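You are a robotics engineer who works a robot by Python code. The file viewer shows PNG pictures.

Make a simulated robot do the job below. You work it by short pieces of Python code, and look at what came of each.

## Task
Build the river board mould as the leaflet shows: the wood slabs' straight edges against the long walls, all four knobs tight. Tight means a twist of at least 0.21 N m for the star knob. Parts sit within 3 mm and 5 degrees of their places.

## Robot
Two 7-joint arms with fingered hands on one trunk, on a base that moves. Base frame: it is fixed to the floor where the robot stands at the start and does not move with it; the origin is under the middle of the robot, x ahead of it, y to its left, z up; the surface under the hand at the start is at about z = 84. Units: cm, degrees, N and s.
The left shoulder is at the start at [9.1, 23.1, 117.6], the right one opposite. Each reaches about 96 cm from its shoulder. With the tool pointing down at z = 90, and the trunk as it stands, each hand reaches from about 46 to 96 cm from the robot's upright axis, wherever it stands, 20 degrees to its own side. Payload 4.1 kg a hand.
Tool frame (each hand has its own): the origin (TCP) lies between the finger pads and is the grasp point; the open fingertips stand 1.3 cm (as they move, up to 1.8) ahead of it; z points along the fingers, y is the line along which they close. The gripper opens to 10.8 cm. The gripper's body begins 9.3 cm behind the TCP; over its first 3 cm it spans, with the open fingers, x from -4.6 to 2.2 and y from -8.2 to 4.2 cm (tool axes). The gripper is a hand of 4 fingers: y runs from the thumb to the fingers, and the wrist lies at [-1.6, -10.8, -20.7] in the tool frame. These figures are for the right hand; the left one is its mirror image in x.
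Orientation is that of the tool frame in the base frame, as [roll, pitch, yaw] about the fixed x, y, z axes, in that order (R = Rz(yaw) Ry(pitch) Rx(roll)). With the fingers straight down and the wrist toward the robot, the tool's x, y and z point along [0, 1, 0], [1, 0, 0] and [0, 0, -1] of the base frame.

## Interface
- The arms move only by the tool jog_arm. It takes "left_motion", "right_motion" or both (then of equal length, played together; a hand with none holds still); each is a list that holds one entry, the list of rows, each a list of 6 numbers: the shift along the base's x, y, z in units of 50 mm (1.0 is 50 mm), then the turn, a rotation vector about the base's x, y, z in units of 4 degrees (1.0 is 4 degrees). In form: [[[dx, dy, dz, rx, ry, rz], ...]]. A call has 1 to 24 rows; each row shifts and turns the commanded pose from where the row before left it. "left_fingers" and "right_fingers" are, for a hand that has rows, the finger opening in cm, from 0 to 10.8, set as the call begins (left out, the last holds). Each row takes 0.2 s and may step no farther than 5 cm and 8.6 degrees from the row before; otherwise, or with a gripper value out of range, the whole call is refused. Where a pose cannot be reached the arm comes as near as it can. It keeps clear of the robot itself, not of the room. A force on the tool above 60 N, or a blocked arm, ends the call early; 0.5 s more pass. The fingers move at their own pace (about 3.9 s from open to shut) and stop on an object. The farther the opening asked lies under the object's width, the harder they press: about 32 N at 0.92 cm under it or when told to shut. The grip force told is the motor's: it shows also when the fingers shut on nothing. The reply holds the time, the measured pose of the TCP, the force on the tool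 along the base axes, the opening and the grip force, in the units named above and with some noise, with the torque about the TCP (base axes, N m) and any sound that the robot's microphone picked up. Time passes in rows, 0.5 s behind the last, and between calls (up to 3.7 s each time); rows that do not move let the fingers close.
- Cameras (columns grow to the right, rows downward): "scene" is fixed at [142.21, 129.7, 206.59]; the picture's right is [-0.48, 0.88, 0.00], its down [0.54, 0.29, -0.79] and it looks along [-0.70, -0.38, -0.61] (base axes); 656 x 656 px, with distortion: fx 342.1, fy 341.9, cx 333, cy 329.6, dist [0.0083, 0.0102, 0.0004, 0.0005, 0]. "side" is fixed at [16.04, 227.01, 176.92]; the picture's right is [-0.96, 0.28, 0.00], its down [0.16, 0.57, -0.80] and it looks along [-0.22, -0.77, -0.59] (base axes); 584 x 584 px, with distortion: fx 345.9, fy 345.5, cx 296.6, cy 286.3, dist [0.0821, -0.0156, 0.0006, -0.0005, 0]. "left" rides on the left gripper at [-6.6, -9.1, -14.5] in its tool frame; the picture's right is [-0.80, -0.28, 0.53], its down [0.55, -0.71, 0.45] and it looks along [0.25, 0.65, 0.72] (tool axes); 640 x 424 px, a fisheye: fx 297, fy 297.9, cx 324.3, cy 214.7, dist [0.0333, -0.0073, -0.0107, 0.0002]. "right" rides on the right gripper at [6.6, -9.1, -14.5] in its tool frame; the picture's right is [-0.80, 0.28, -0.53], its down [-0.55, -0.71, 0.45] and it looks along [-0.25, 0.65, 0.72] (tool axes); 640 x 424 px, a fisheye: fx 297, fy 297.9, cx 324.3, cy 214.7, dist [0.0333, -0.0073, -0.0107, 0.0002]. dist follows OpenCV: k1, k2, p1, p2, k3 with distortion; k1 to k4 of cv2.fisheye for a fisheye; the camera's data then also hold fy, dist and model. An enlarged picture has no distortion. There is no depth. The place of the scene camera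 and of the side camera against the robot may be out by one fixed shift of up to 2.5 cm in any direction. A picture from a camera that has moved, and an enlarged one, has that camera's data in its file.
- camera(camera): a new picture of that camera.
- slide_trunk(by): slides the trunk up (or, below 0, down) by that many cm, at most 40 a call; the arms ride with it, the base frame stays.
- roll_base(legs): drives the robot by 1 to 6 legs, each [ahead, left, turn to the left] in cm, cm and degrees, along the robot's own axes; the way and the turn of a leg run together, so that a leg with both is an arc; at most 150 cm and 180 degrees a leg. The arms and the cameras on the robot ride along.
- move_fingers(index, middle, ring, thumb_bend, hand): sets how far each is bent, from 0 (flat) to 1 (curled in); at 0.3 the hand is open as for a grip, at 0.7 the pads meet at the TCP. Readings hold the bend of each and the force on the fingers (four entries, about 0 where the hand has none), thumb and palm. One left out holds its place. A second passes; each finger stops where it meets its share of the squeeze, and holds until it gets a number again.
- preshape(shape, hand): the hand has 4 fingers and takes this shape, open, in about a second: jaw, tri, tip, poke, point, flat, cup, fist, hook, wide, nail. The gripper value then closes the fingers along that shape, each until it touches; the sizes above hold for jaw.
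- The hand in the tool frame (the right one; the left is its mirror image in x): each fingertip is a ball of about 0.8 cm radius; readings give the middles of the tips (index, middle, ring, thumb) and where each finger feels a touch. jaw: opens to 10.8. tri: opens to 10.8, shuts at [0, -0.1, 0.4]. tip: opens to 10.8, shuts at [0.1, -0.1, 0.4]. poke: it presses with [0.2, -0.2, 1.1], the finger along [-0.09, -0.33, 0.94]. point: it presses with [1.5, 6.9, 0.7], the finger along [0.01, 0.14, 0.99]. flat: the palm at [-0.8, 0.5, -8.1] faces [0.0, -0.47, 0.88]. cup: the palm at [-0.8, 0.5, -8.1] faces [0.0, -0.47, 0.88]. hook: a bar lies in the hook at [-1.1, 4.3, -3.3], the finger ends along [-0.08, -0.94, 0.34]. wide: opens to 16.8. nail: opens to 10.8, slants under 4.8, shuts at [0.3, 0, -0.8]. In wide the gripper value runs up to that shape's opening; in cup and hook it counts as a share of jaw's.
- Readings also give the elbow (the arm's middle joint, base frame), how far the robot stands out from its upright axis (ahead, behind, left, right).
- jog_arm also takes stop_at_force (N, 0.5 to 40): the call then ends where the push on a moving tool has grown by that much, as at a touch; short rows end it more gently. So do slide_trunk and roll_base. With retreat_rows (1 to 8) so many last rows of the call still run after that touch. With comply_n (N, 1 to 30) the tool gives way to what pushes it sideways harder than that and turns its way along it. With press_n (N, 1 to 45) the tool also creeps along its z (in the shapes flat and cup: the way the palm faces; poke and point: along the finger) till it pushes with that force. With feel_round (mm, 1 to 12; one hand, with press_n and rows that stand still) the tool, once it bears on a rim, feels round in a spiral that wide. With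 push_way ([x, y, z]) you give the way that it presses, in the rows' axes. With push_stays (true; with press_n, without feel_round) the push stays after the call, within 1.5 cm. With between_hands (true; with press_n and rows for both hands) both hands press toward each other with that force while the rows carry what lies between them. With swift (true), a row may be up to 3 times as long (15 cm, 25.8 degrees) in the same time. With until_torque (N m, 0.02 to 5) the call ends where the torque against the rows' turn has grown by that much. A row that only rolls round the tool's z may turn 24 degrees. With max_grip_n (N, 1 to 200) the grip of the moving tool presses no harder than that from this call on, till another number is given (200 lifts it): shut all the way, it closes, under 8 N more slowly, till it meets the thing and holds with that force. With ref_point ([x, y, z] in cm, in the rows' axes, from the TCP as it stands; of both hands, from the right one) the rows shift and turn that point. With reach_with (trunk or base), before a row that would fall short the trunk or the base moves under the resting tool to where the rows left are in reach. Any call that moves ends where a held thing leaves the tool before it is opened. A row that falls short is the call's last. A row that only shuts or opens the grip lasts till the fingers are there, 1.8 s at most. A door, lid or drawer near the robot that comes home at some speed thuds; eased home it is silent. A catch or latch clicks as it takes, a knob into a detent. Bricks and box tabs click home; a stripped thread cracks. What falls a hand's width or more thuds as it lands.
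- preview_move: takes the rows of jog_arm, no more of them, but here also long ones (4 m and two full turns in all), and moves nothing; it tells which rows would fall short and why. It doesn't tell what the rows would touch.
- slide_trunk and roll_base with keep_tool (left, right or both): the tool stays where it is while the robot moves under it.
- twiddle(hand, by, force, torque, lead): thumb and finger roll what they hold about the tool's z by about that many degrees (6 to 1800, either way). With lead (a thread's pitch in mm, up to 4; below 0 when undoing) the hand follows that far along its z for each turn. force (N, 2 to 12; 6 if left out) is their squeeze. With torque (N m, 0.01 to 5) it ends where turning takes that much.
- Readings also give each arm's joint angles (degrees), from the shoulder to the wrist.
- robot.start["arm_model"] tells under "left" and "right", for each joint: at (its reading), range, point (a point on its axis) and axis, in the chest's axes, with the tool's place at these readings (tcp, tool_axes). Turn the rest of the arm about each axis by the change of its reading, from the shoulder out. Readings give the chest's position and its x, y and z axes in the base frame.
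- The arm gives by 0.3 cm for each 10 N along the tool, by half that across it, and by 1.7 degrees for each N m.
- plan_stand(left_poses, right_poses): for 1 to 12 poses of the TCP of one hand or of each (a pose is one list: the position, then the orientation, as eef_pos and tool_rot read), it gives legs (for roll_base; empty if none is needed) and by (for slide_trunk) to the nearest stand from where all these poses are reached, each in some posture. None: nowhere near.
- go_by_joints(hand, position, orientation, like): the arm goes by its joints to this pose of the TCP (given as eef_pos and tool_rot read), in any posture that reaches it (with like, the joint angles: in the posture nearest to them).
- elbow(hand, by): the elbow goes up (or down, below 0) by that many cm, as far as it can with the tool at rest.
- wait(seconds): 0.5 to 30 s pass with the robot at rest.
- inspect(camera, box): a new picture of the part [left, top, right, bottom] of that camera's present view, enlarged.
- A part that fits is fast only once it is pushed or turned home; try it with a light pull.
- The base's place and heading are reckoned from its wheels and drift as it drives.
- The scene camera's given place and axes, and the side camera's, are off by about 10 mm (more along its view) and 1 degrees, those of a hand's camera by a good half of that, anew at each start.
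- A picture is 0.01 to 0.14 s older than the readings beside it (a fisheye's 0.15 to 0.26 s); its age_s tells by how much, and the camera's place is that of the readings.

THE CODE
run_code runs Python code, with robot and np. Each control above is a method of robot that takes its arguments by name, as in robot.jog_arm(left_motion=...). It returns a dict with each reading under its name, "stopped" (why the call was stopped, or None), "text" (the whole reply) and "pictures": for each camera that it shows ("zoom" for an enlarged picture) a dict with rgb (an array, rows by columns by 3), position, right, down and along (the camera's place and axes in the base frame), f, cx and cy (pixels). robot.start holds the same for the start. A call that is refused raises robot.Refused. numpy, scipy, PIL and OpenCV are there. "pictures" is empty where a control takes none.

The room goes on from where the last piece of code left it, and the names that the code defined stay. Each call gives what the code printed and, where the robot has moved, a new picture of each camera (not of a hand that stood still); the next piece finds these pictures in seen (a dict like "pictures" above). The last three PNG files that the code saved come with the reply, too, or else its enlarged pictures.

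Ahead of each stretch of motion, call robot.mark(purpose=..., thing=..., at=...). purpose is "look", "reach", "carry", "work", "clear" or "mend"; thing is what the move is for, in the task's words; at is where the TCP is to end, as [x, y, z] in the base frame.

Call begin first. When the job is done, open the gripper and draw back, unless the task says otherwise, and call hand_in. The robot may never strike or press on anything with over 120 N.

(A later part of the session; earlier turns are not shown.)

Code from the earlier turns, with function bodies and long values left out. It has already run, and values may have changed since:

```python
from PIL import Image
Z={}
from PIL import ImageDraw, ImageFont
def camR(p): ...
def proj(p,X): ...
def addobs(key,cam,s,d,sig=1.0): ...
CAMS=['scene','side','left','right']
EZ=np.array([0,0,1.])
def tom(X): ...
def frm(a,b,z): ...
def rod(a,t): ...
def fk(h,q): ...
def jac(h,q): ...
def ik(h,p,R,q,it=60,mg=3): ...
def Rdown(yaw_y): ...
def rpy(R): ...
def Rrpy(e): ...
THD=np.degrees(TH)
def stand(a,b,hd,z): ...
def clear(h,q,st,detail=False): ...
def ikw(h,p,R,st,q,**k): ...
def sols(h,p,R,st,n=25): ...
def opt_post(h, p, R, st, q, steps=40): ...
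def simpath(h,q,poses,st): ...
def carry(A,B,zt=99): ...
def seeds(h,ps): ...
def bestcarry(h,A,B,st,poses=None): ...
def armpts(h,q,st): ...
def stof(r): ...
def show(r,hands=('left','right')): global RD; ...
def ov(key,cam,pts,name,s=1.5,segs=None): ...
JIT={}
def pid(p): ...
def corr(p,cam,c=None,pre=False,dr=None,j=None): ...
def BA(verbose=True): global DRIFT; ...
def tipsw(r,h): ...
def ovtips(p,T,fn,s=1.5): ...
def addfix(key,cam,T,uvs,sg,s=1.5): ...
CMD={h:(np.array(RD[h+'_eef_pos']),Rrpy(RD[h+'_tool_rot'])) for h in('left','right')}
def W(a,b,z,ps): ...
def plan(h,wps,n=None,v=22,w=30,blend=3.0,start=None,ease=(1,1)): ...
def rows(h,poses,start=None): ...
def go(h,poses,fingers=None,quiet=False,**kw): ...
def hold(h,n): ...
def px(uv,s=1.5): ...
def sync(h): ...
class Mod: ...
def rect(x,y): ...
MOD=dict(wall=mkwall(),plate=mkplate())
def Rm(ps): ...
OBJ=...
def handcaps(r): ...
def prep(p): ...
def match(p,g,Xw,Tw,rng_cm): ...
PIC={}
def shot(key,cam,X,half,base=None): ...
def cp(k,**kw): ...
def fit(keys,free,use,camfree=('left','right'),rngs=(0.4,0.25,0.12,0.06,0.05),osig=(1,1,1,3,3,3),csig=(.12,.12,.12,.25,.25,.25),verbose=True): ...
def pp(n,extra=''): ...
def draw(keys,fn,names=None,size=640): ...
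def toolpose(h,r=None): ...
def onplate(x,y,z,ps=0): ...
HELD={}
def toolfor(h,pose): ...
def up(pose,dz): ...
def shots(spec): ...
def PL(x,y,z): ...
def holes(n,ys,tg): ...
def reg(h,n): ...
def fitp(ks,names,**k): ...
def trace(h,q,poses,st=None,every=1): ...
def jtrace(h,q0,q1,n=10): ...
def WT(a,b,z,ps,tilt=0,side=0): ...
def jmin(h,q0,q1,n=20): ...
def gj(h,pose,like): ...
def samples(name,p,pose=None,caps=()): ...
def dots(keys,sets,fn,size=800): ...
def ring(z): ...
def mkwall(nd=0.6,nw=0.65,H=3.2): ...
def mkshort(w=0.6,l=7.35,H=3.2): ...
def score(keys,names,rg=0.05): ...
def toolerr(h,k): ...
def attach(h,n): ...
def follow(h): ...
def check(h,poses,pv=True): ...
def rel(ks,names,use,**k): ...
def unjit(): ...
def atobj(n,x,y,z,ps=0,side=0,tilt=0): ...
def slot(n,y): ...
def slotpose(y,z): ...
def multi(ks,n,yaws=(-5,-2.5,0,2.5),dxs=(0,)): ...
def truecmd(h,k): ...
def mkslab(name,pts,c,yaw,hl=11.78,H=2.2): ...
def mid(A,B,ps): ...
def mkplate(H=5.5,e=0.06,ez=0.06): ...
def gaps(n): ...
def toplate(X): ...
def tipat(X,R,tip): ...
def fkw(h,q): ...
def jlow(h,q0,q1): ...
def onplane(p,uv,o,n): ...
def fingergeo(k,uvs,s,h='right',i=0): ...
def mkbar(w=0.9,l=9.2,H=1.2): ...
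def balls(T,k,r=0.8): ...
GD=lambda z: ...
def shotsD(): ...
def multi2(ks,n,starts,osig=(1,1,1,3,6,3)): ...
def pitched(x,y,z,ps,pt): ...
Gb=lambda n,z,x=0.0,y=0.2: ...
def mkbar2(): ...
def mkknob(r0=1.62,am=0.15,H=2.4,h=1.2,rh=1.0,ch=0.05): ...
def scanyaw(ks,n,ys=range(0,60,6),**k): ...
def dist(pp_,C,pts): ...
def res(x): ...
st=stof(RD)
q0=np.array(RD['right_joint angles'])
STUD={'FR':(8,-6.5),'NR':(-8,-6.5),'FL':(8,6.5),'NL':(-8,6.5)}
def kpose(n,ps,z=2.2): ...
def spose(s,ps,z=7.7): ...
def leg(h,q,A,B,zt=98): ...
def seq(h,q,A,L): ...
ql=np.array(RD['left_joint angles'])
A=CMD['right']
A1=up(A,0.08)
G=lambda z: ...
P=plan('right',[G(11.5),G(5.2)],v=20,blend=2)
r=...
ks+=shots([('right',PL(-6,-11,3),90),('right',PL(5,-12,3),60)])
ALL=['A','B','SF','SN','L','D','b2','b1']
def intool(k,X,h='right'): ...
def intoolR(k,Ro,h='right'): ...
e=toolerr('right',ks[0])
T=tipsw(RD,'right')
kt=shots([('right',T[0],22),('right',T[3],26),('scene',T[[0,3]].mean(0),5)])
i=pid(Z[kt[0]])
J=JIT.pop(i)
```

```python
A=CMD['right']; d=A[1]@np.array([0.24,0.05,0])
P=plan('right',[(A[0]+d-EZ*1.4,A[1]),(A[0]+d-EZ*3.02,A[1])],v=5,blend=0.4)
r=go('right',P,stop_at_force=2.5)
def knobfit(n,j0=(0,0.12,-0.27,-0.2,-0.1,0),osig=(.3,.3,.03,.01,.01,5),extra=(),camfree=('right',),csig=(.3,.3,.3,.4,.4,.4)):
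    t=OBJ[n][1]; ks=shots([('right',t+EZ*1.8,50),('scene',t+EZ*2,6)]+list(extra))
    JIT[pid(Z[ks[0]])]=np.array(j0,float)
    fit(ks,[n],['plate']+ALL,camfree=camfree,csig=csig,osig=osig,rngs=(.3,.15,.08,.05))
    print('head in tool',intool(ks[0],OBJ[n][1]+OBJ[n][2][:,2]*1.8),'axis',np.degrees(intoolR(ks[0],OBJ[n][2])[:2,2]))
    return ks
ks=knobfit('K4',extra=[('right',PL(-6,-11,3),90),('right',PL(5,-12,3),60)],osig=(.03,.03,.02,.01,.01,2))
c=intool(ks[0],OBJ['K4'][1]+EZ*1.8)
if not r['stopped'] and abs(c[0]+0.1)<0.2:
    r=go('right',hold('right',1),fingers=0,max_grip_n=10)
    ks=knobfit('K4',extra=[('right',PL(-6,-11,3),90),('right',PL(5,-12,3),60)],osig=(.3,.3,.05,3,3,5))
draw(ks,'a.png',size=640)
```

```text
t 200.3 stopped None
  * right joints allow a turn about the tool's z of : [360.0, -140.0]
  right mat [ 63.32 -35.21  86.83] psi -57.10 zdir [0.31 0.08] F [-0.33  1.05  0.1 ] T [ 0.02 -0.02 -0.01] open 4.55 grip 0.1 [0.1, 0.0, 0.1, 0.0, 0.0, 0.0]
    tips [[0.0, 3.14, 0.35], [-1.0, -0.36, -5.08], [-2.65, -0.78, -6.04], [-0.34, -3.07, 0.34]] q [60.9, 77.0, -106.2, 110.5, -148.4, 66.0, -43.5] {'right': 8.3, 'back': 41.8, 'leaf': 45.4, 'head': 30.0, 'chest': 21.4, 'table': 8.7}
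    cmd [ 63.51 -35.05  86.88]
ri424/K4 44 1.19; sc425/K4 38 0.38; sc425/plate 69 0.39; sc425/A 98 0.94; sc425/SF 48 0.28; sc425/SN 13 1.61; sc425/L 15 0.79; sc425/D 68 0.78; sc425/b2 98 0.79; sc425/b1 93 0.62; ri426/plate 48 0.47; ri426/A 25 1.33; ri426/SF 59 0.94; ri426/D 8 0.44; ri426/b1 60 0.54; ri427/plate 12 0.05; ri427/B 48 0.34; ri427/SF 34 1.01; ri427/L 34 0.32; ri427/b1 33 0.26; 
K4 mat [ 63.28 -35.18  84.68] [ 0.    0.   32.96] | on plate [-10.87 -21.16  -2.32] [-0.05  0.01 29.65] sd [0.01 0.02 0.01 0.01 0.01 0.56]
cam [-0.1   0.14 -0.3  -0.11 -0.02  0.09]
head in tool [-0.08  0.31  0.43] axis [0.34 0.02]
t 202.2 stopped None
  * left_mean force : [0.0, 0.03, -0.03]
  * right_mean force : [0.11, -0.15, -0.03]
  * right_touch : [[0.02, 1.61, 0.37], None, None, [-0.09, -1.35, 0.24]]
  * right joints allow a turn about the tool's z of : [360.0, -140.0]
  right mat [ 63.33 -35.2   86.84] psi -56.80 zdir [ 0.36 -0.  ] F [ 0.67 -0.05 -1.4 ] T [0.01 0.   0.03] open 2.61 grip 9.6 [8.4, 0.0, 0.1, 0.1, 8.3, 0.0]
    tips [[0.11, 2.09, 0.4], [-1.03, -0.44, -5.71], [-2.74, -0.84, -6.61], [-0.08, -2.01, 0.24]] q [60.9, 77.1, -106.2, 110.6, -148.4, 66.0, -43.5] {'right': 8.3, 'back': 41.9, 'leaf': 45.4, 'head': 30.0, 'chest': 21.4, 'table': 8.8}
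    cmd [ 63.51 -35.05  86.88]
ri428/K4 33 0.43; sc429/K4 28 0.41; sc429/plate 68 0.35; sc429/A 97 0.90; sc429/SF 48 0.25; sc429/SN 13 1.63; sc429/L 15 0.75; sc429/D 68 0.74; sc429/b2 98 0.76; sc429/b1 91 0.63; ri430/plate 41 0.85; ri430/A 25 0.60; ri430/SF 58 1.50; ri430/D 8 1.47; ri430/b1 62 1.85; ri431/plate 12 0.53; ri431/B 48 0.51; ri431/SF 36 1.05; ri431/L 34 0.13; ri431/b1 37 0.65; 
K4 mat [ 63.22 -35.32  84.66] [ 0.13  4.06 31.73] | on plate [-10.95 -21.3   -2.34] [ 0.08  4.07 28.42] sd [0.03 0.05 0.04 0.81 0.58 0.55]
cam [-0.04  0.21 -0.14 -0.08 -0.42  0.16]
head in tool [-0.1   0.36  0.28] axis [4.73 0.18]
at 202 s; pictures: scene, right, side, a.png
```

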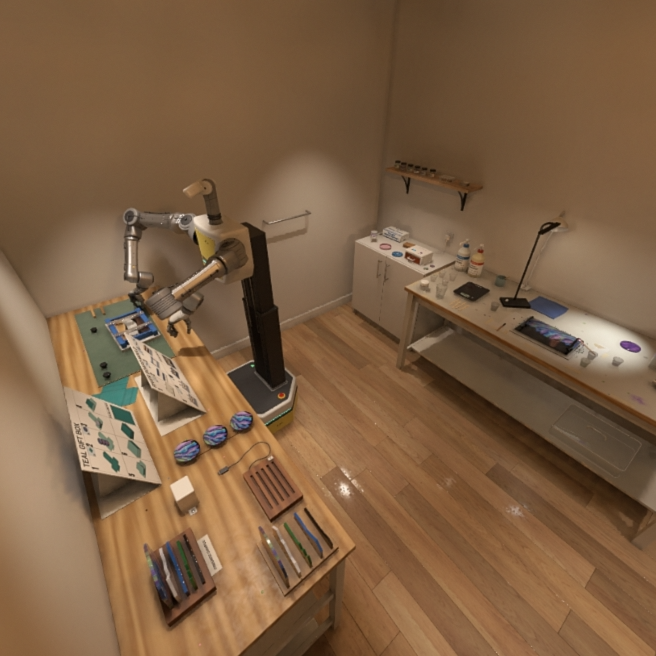

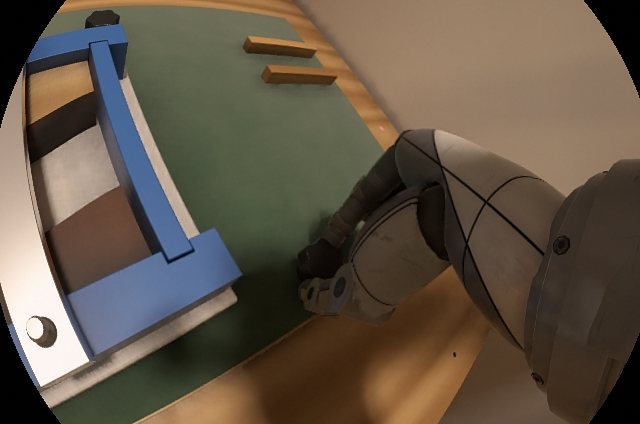

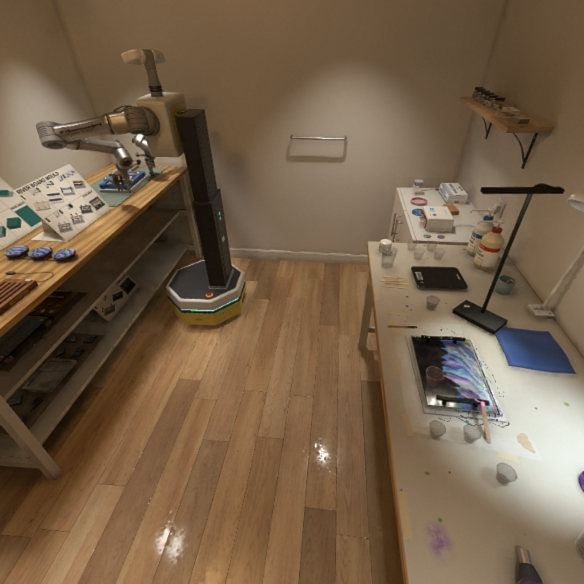

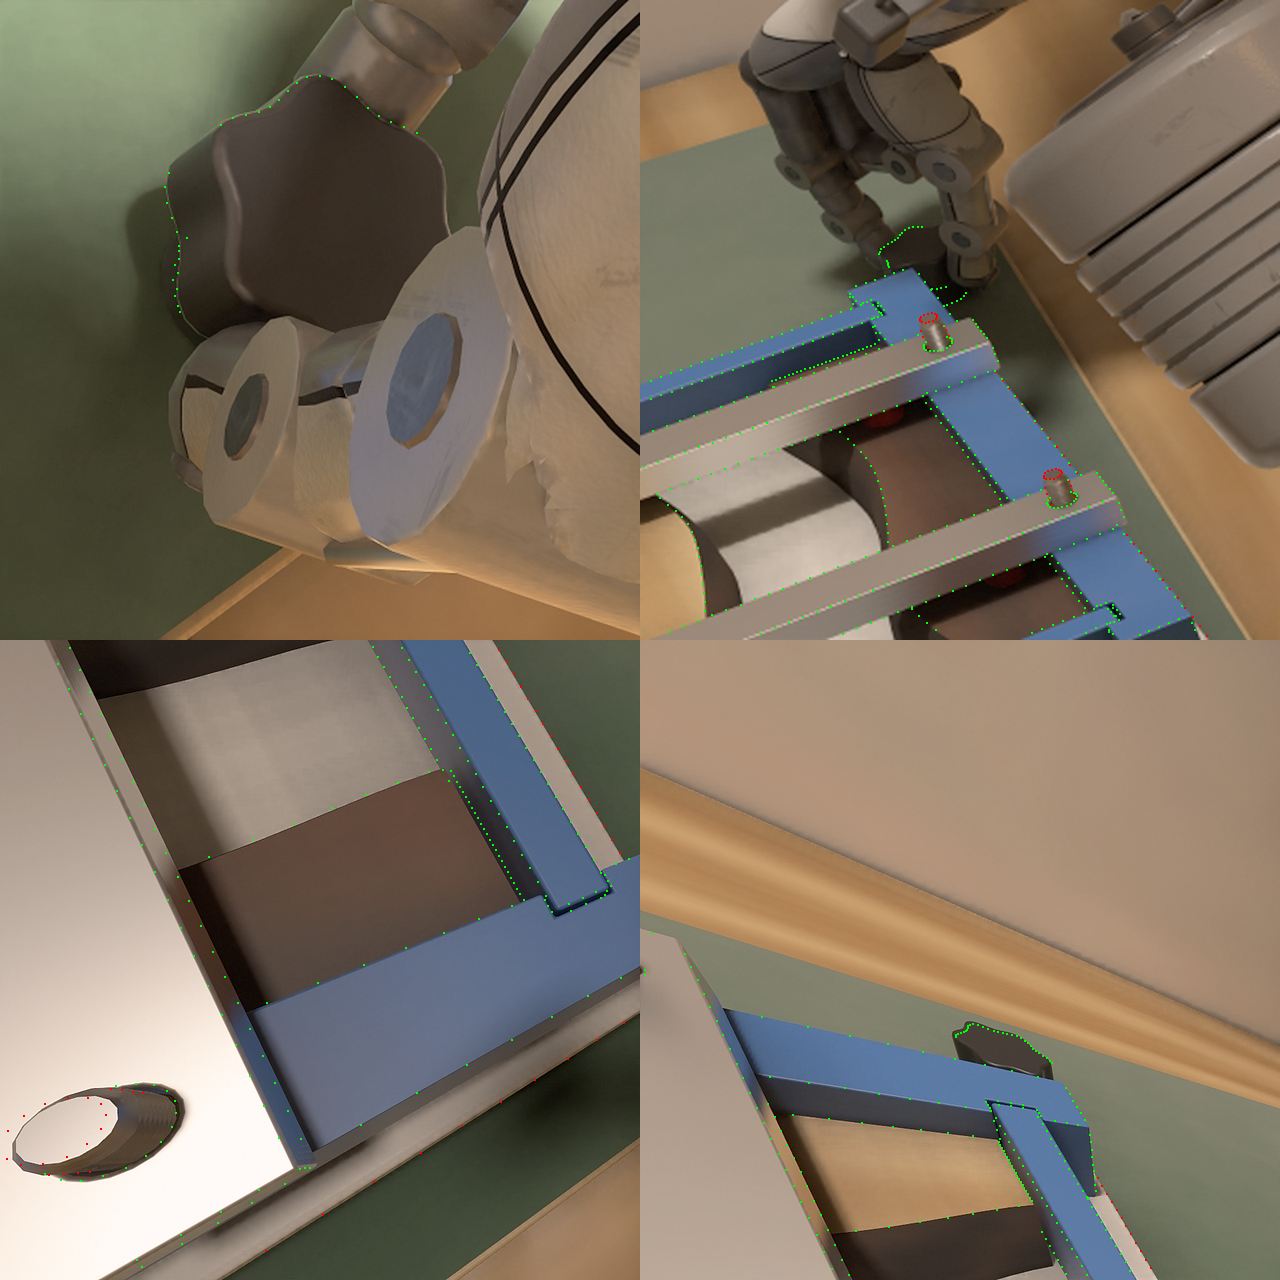

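```python
OBJ['K4'][1]=frm(63.3,-35.22,84.69); OBJ['K4'][2]=Rm(32)
def kattach(n):
    # knob's place in the tool, from the fingers' touches and the height over the mat
    p,R=toolpose('right'); tc=RD['right_touch']; c=(np.array(tc[0])+np.array(tc[3]))/2
    CMD['right']=(p,CMD['right'][1]); HELD['right']=(n,np.array([c[0],c[1],p[2]-84.69]),CMD['right'][1].T@OBJ[n][2]); print(HELD['right'][1])
def kat(s,z,ps,dx=0,dy=0):
    n,t,Ro=HELD['right']; R=Rdown(ps+THD); return (PL(STUD[s][0]+dx,STUD[s][1]+dy,z)-R@t,R)
kattach('K4'); A=CMD['right']; Bh=kat('NR',6.3,-57)
robot.mark(purpose='carry',thing='star knob',at=kat('NR',5.3,-57)[0].round(1).tolist())
P=plan('right',[up(A,10),up(Bh,1.5),Bh],v=18,blend=1.8)
def shotsS(s):
    X=PL(*STUD[s],6.3)
    return shots([('right',X+EZ,55),('left',X,28),('scene',X,6),('right',PL(STUD[s][0]*0.3,STUD[s][1]*0.3,3),130),('left',PL(0,3,3),85),('scene',PL(0,0,3),24)])
if check('right',P):
    r=go('right',P); follow('right')
    ks=shotsS('NR'); JIT[pid(Z[ks[0]])]=np.array([0,0.1,-0.27,-0.2,0,0.1])
    rel(ks,['K4'],ALL,osig=(.4,.4,.4,3,3,5),csig=(.3,.3,.3,.5,.5,.5),rngs=(.3,.2,.12,.08,.05))
    draw(ks,'a.png',size=520)
```

```text
[-0.03  0.13  2.15]
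n 11 max step 3.49 cm 0.00 deg sim q [  72.   66. -100.  121. -134.   87.  -39.] clear 6.8 margin 16 err 0.01 dq 5
t 204.9 stopped None
  * right_touch : [[0.16, 1.59, 0.41], None, None, [-0.1, -1.4, 0.3]]
  * right joints allow a turn about the tool's z of : [250.0, -140.0]
  right mat [ 65.22 -20.2   95.36] psi -56.80 zdir [ 0.36 -0.  ] F [-0.21 -0.52  0.2 ] T [ 0.01  0.   -0.02] open 2.71 grip 10.4 [8.5, 0.0, 0.1, 0.0, 8.5, 0.0]
    tips [[0.11, 2.09, 0.4], [-0.87, -0.24, -6.37], [-2.68, -0.42, -7.12], [-0.08, -2.01, 0.24]] q [72.3, 65.8, -100.7, 121.7, -134.8, 87.7, -38.0] {'right': 14.3, 'back': 39.9, 'leaf': 31.5, 'head': 27.2, 'chest': 19.0, 'table': 17.1}
    cmd [ 65.27 -20.25  95.46]
ri432/K4 37 0.51; ri432/plate 11 2.09; ri432/A 7 0.16; ri432/SF 2 1.67; ri432/D 14 3.53; ri432/b1 39 0.68; le433/plate 14 0.53; le433/A 30 0.85; le433/SF 29 0.20; le433/D 7 0.80; le433/b1 74 1.16; sc434/K4 50 0.34; sc434/plate 56 0.38; sc434/A 108 0.49; sc434/SF 50 0.14; sc434/SN 35 0.38; sc434/L 15 1.44; sc434/D 72 0.44; sc434/b2 111 0.49; sc434/b1 97 0.32; ri435/K4 29 0.30; ri435/plate 77 0.44; ri435/A 41 0.28; ri435/B 72 0.16; ri435/SF 88 0.51; ri435/L 69 0.39; ri435/D 48 0.69; ri435/b2 102 0.99; ri435/b1 150 0.31; le436/plate 106 0.66; le436/A 114 0.48; le436/B 125 0.49; le436/SF 42 0.63; le436/SN 119 0.85; le436/L 49 0.12; le436/D 23 0.30; le436/b2 171 0.34; le436/b1 148 0.62; sc437/K4 45 0.42; sc437/plate 141 0.92; sc437/A 108 0.44; sc437/B 103 0.53; sc437/SF 85 0.22; sc437/SN 89 0.40; sc437/L 36 0.07; sc437/D 71 0.38; sc437/b2 154 0.45; sc437/b1 151 0.37; 
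K4 mat [ 65.26 -20.15  93.36] [ 1.92 -0.12 32.99] | on plate [-8.04 -6.27  6.35] [ 1.87 -0.11 29.68] sd [0.02 0.03 0.03 0.57 0.41 0.55]
cam [ 0.05 -0.08 -0.31 -0.26  0.16  0.14]
cam [-0.21  0.09 -0.22 -0.16  0.07 -0.14]
cam [-1.01  0.41  0.66  0.15  0.14 -0.04]
at 205 s; pictures: scene, right, side, a.png
```

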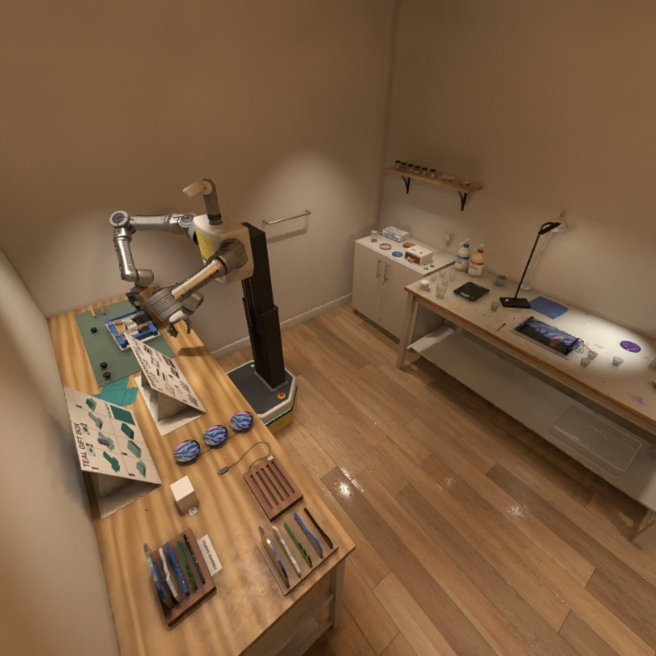

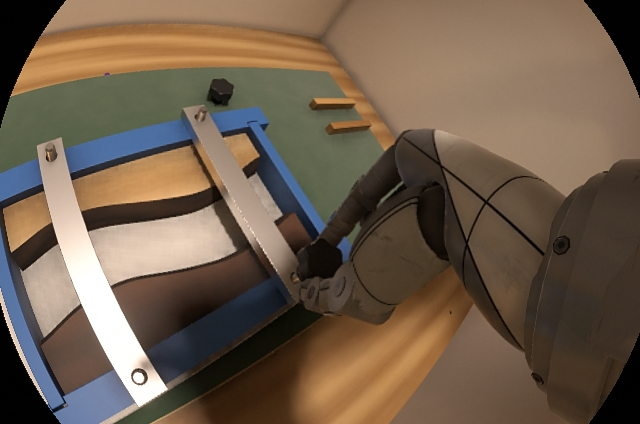

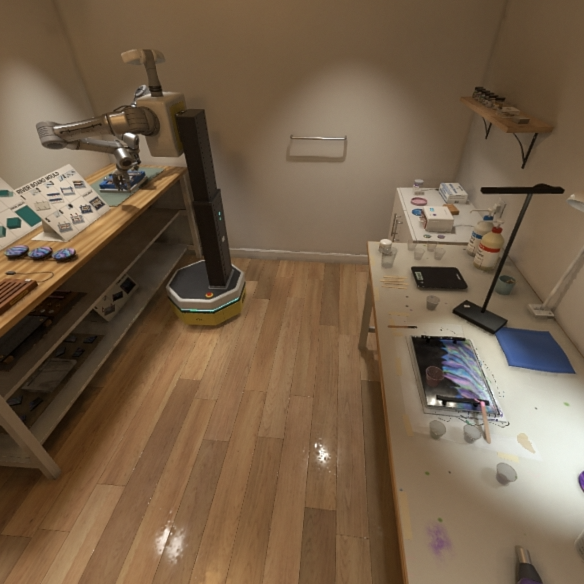

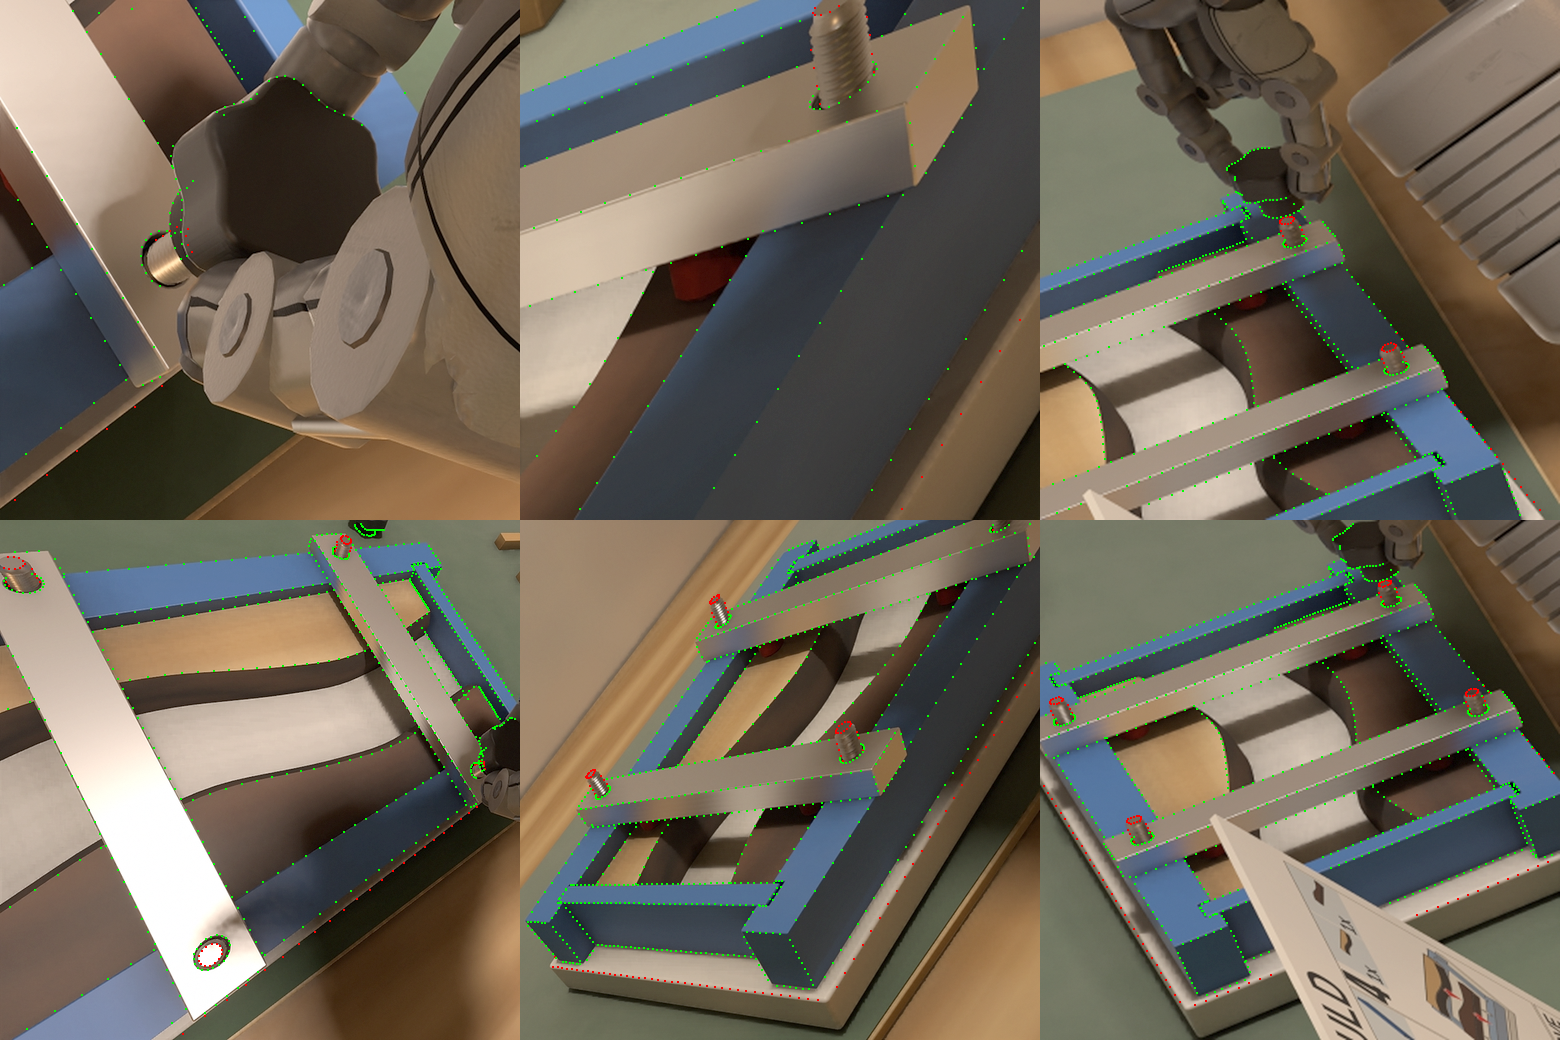

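```python
_hc=handcaps
def handcaps(r):
    if r.get('right_shape')!='tip': return _hc(r)
    c=_hc(r); n=len(c)//2; L,Rr=c[:n],c[n:]
    p,R=toolpose('right',r); T=np.array(r['right_fingertips']); ti,tb=T[0],T[3]
    own=[(ti+[0,.15,0],ti+[0,1.2,-0.9],0.62),(ti+[0,1.2,-0.9],np.array([.6,4.6,-3.2]),0.9),(tb+[0,-.1,0],tb+[0,-1.0,-1.7],0.8),(tb+[0,-1.0,-1.7],np.array([-.3,-3.2,-4.5]),0.95),(np.array([-.3,-3.2,-4.5]),np.array([-.5,-1.5,-9]),1.45)]
    return L+[(p+R@a,p+R@b,rr) for a,b,rr in own]+[Rr[1]]+Rr[8:]
def mkknob2(r0=1.51,am=0.125,H=2.36,h=1.26,rh=0.89):
    m=mkknob(r0,am,H,h,rh); E=m.E; top=E[:,2]>H-0.2; E2=E[top].copy(); E2[:,12]=0.45; m.E=np.vstack([E,E2]); return m
MOD['knob']=mkknob2()
ks2=[ks[0],ks[2],ks[3],ks[5]]+shots([('side',PL(-8,-6.5,6.5),6)])
rel(ks2[:4],['K4'],ALL,osig=(.4,.4,.4,3,3,5),csig=(.3,.3,.3,.5,.5,.5),rngs=(.12,.08,.05))
print('head in tool',intool(ks[0],OBJ['K4'][1]+OBJ['K4'][2][:,2]*1.8),'axis',np.degrees(intoolR(ks[0],OBJ['K4'][2])[:2,2]))
def crop(keys,X,fn,half=2.6,size=700,names=None):
    o=Image.new('RGB',(size*len(keys),size))
    for j,k in enumerate(keys):
        p=cp(k); u,v=proj(p,X)[0]; hp=half*p['f']/((X-p['position'])@p['along']); s=size/(2*hp)
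        im=Image.fromarray(np.array(p['rgb'])).transform((size,size),Image.AFFINE,(1/s,0,u+.5-hp,0,1/s,v+.5-hp),Image.BICUBIC).point(lambda v:255*(v/255)**0.7); d=ImageDraw.Draw(im); caps=handcaps(PIC[k][1])
        for n in (OBJ if names is None else names):
            Y,T,w=samples(n,p,None,caps)
            if len(Y):
                for a,b in (proj(p,Y@OBJ[n][2].T+OBJ[n][1])-[u,v])*s+size/2: d.rectangle([a-1,b-1,a,b],fill=(255,0,0) if n=='plate' else (0,255,0))
        o.paste(im,(j*size,0))
    o.save(fn)
crop([ks2[0],ks2[1],ks2[4]],PL(-8,-6.5,6.6),'a.png',size=520,half=3)
```

```text
ri432/K4 89 0.64; ri432/plate 16 2.10; ri432/A 15 0.57; ri432/SF 6 1.14; ri432/D 11 2.11; ri432/b1 45 0.91; sc434/K4 101 0.44; sc434/plate 56 0.37; sc434/A 109 0.50; sc434/SF 50 0.14; sc434/SN 35 0.41; sc434/L 14 1.42; sc434/D 72 0.43; sc434/b2 112 0.49; sc434/b1 95 0.31; ri435/K4 61 0.43; ri435/plate 84 0.48; ri435/A 41 0.28; ri435/B 72 0.20; ri435/SF 91 0.41; ri435/L 69 0.38; ri435/D 51 0.72; ri435/b2 102 0.98; ri435/b1 155 0.29; sc437/K4 85 0.47; sc437/plate 139 0.84; sc437/A 110 0.47; sc437/B 103 0.52; sc437/SF 85 0.20; sc437/SN 89 0.41; sc437/L 36 0.07; sc437/D 69 0.39; sc437/b2 153 0.46; sc437/b1 150 0.34; 
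K4 mat [ 65.25 -20.14  93.38] [ 2.16  0.01 32.9 ] | on plate [-8.05 -6.26  6.36] [ 2.11  0.02 29.6 ] sd [0.02 0.02 0.02 0.4  0.36 0.45]
cam [-0.2   0.09 -0.21 -0.17  0.04 -0.13]
cam [-1.01  0.42  0.66  0.15  0.14 -0.04]
head in tool [-0.06  0.34  0.18] axis [0.13 2.22]
at 205 s; pictures: a.png
```

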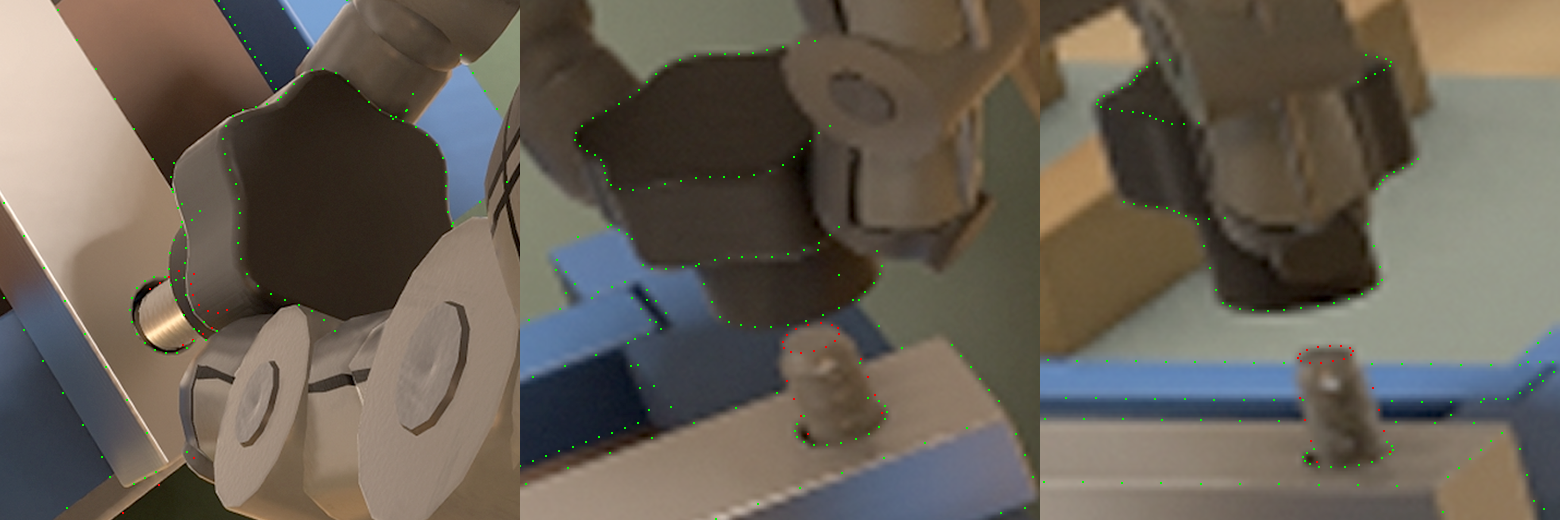

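```python
def ksink(n,s,gain=0.92,zend=4.95,F=2.5):
    o=toplate(OBJ[n][1]); A=CMD['right']; attach('right',n); Rp_=OBJ['plate'][2]
    d=Rp_@np.array([STUD[s][0]-o[0],STUD[s][1]-o[1],0])*gain
    P=plan('right',[(A[0]+d+EZ*(5.85-o[2]),A[1]),(A[0]+d+EZ*(zend-o[2]),A[1])],v=1.2,blend=0.08)
    r=go('right',P,stop_at_force=F)
    dz=r['right_eef_pos'][2]-PIC[ks[0]][1]['right_eef_pos'][2]
    OBJ[n][1]=PL(*STUD[s],o[2]+dz); print('z by reading',o[2]+dz)
    return r
def kmeas(n,s,osig=(.3,.3,.3,3,3,5),rngs=(.2,.12,.08,.05),scan=False,left=True):
    X=OBJ[n][1]
    ks=shots([('right',X+EZ,55),('scene',X,6),('side',X,6),('right',PL(STUD[s][0]*0.3,STUD[s][1]*0.3,3),130),('scene',PL(0,0,3),24)]+([('left',X+EZ*0.5,28),('left',PL(0,3,3),85)] if left else []))
    JIT[pid(Z[ks[0]])]=np.array([0,0.1,-0.27,-0.2,0,0.1])
    if scan:
        fit(ks,['b1'],['plate']+ALL[:-1],camfree=CAMS,osig=(.01,)*6,csig=(.3,.3,.3,.5,.5,.5),rngs=(.25,.12,.06),verbose=False)
        scanyaw(ks[:3],n,ys=range(0,60,10),osig=osig,rngs=rngs)
    rel(ks,[n],ALL,osig=osig,csig=(.3,.3,.3,.5,.5,.5),rngs=rngs,verbose=False); pp(n,str(score(ks,[n])))
    print('head in tool',intool(ks[0],OBJ[n][1]+OBJ[n][2][:,2]*1.8),'axis',np.degrees(intoolR(ks[0],OBJ[n][2])[:2,2]))
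    crop(ks[:3]+ks[5:6],OBJ[n][1]+EZ*0.6,'a.png',size=520 if not left else 400,half=3)
    return ks
r=ksink('K4','NR')
ks=kmeas('K4','NR')
```

```text
t 207.4 stopped None
  * right_touch : [[0.08, 1.66, 0.37], None, None, [-0.12, -1.44, 0.36]]
  * right joints allow a turn about the tool's z of : [250.0, -140.0]
  right mat [ 65.39 -20.47  94.08] psi -56.80 zdir [ 0.36 -0.  ] F [-0.1  0.5 -0.2] T [-0.01 -0.02 -0.01] open 2.64 grip 9.8 [8.4, 0.0, 0.0, 0.0, 8.8, 0.0]
    tips [[0.11, 2.09, 0.4], [-0.87, -0.24, -6.37], [-2.68, -0.42, -7.12], [-0.08, -2.01, 0.24]] q [71.0, 65.1, -101.0, 120.4, -136.1, 86.8, -37.7] {'right': 14.4, 'back': 39.8, 'leaf': 31.5, 'head': 27.4, 'chest': 19.1, 'table': 15.9}
    cmd [ 65.32 -20.48  94.05]
z by reading 5.082247828889855
K4 mat [ 65.32 -20.4   92.02] [ 1.76 -0.03 32.92] | on plate [-7.99 -6.52  5.01] [ 1.71 -0.02 29.61] 0.656
head in tool [0.03 0.29 0.32] axis [0.21 1.86]
at 207 s; pictures: scene, right, side, a.png
```

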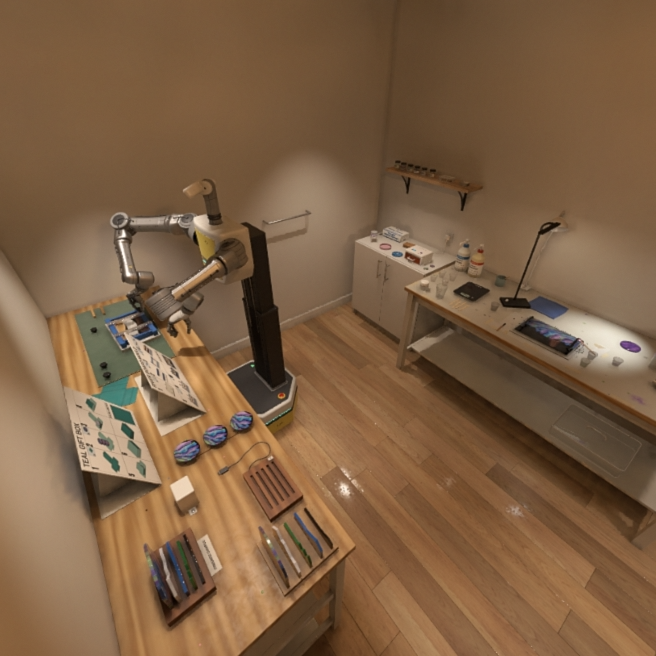

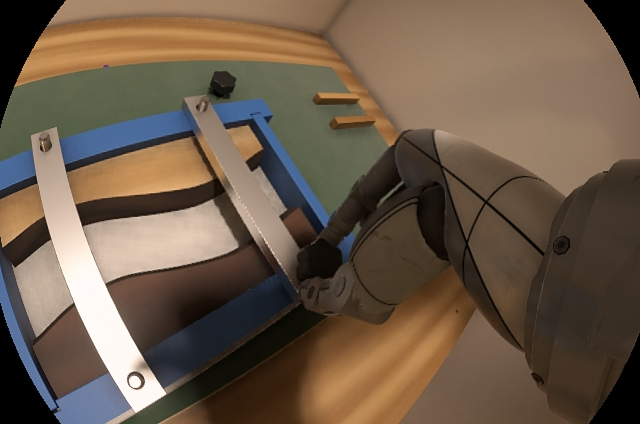

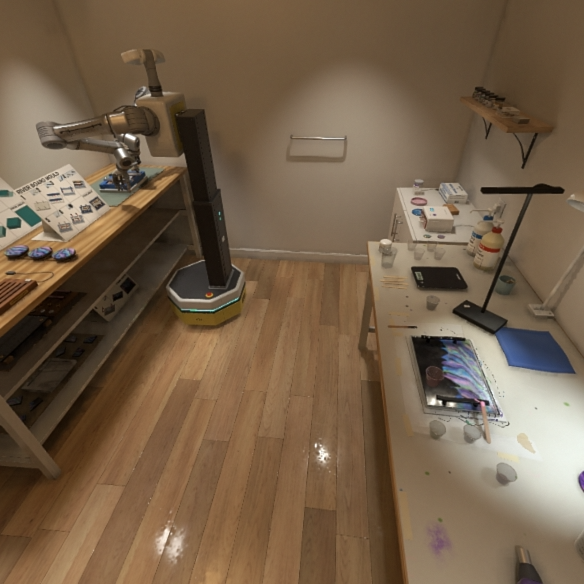

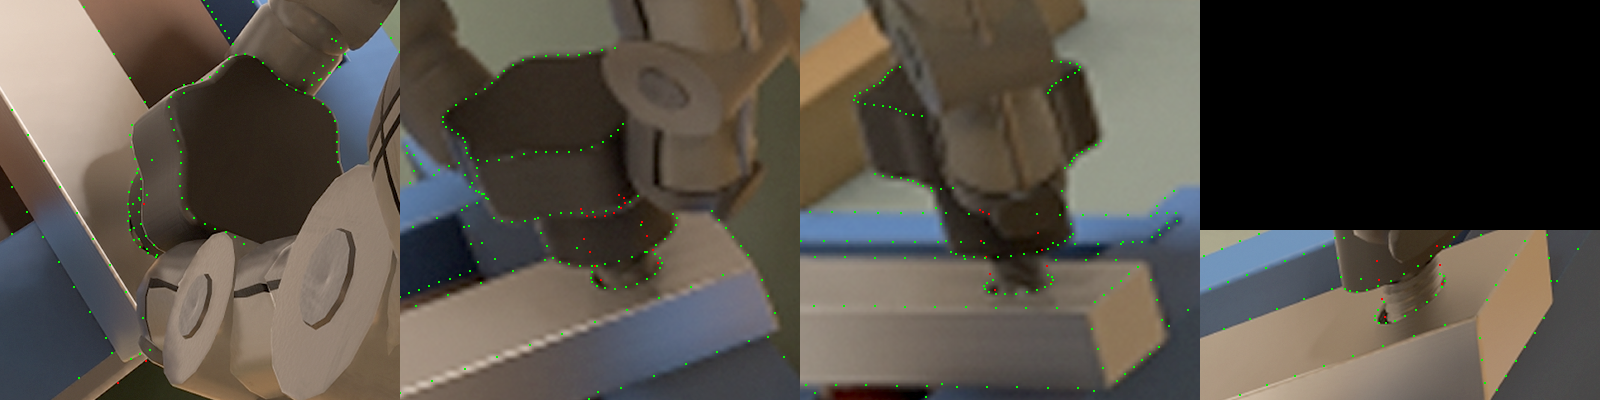

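```python
A=CMD['right']; z0=RD['right_eef_pos'][2]
r=go('right',[up(A,-0.1*i) for i in range(1,8)],stop_at_force=2.0)
OBJ['K4'][1]=OBJ['K4'][1]+EZ*(r['right_eef_pos'][2]-z0)
ks=kmeas('K4','NR')
```

```text
t 208.6 stopped stopped in row 3 (right hand): the force on the tool changed by as much as was asked; the commanded pose now lies on the row's line, as far along as the tool got
  * right_touch : [[0.13, 1.48, 0.37], None, None, [-0.15, -1.56, 0.29]]
  * right joints allow a turn about the tool's z of : [250.0, -140.0]
  * stopped in row 3 (right hand) : the force on the tool changed by as much as was asked; the commanded pose now lies on the row's line, as far along as the tool got
  right mat [ 65.31 -20.33  93.89] psi -56.80 zdir [ 0.36 -0.  ] F [-2.15 -0.03 -1.  ] T [-0.05 -0.   -0.02] open 2.65 grip 9.9 [8.0, 0.0, 0.1, 0.0, 9.2, 0.0]
    tips [[0.12, 2.05, 0.39], [-0.87, -0.24, -6.37], [-2.68, -0.42, -7.12], [-0.13, -2.16, 0.32]] q [70.8, 65.0, -101.1, 120.1, -136.3, 86.7, -37.7] {'right': 14.4, 'back': 39.8, 'leaf': 31.5, 'head': 27.4, 'chest': 19.2, 'table': 15.7}
    cmd [ 65.31 -20.33  93.89]
K4 mat [ 65.3  -20.39  91.86] [ 1.45  0.   32.9 ] | on plate [-8.01 -6.51  4.85] [ 1.4   0.01 29.6 ] 0.678
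head in tool [0.02 0.46 0.31] axis [0.09 1.51]
at 209 s; pictures: scene, side, a.png
```

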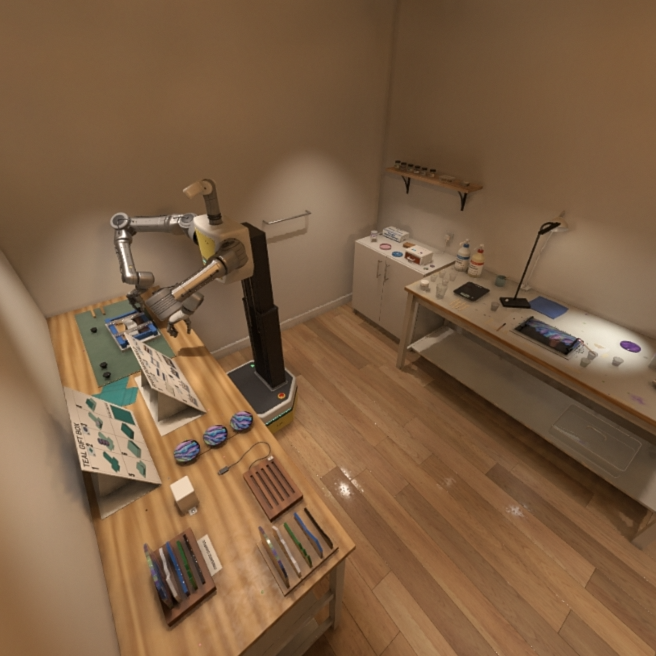

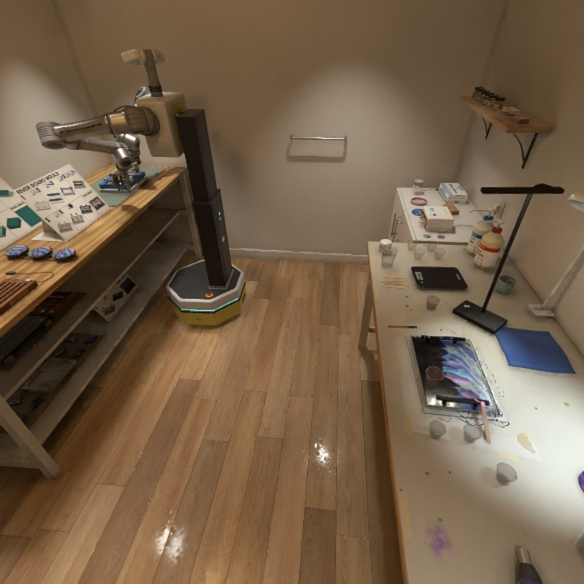

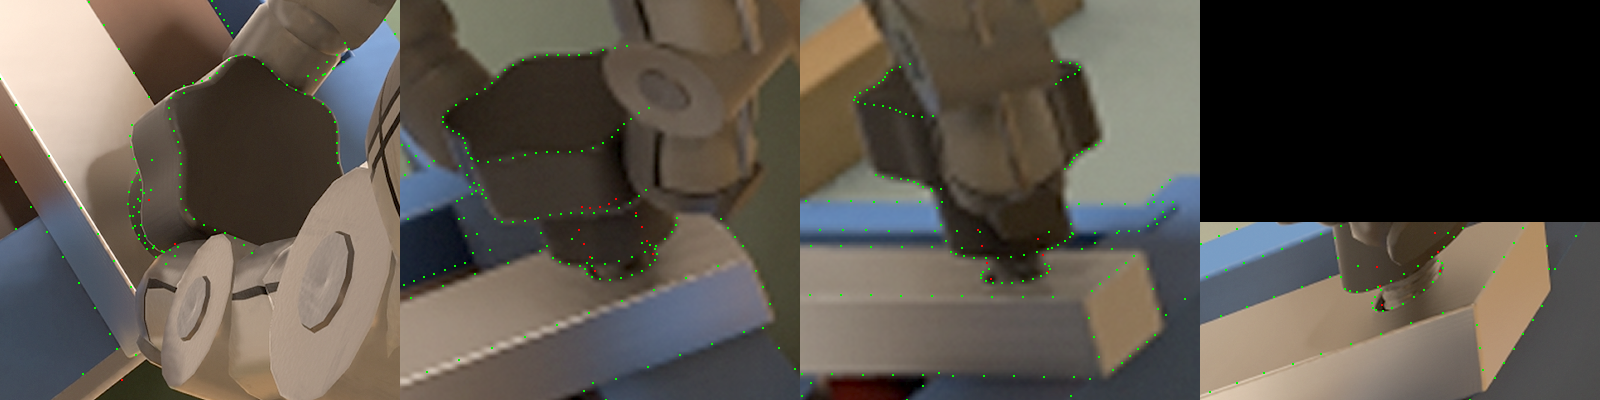

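```python
robot.mark(purpose='work',thing='star knob',at=up(CMD['right'],-0.5)[0].round(1).tolist())
r=robot.twiddle(hand='right',by=360,lead=1.25,torque=0.3); show(r,('right',)); sync('right')
print(r['text'][:600])
OBJ['K4'][1]=OBJ['K4'][1]-EZ*0.1
ks=kmeas('K4','NR',scan=True)
```

```text
t 225.8 stopped None
  * left_mean force : [-0.1, 0.25, -0.05]
  * right_mean force : [-0.61, 0.27, 0.1]
  * fingers rolled : 360.0
  * strokes : 3
  right mat [ 65.53 -20.39  93.84] psi 122.60 zdir [-0.34 -0.22] F [0.05 0.13 0.1 ] T [-0.01  0.01  0.01] open 3.49 grip 0.0 [0.0, 0.1, 0.1, 0.0, 0.0, 0.0]
    tips [[0.04, 2.46, 0.4], [-0.96, -0.32, -5.26], [-2.67, -0.73, -6.14], [-0.2, -2.66, 0.29]] q [39.3, 69.3, -63.8, 84.5, -63.3, 73.6, 68.6] {'right': 8.9, 'back': 30.5, 'leaf': 38.2, 'head': 32.1, 'chest': 21.1, 'table': 15.7}
t: 225.8
left_eef_pos: [56.26, -5.22, 94.46]
left_tool_rot: [179.9, 0.4, 39.2]
left_contact_force: [-0.5, -0.5, -0.1]
left_mean force: [-0.1, 0.25, -0.05]
left_wrist_torque: [-0.01, -0.03, 0.0]
left_opening: 4.39
left_grasp_force: 0.0
left_shape: jaw
left_bend: [0.53, 0.54, 0.53, 0.54]
left_finger forces: [0.2, 0.0, 0.0, 0.0, 0.1, 0.0]
left_fingertips: [[-0.95, 3.01, 0.45], [1.01, 3.02, 0.37], [2.67, 3.1, 0.05], [0.32, -3.09, 0.26]]
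left_joint angles: [78.2, 34.7, -105.4, 135.9, -159.2, 76.1, -75.6]
left_elbow: [75.45, 20.16, 131.54]
right_eef_pos: [52.58, -44.1, 93.84]
right_tool_rot: [180.0,
K4 mat [ 65.31 -20.39  91.77] [-1.42 -0.23 34.37] | on plate [-8.   -6.51  4.75] [-1.47 -0.22 31.07] [0.929, 0.926, 0.94, 1.231, 1.219, 0.955]
K4 mat [ 65.31 -20.39  91.76] [-1.38 -0.43 34.21] | on plate [-8.   -6.51  4.75] [-1.43 -0.42 30.9 ] 0.894
head in tool [0.17 0.25 0.29] axis [0.82 1.25]
at 226 s; pictures: scene, right, side, a.png
```

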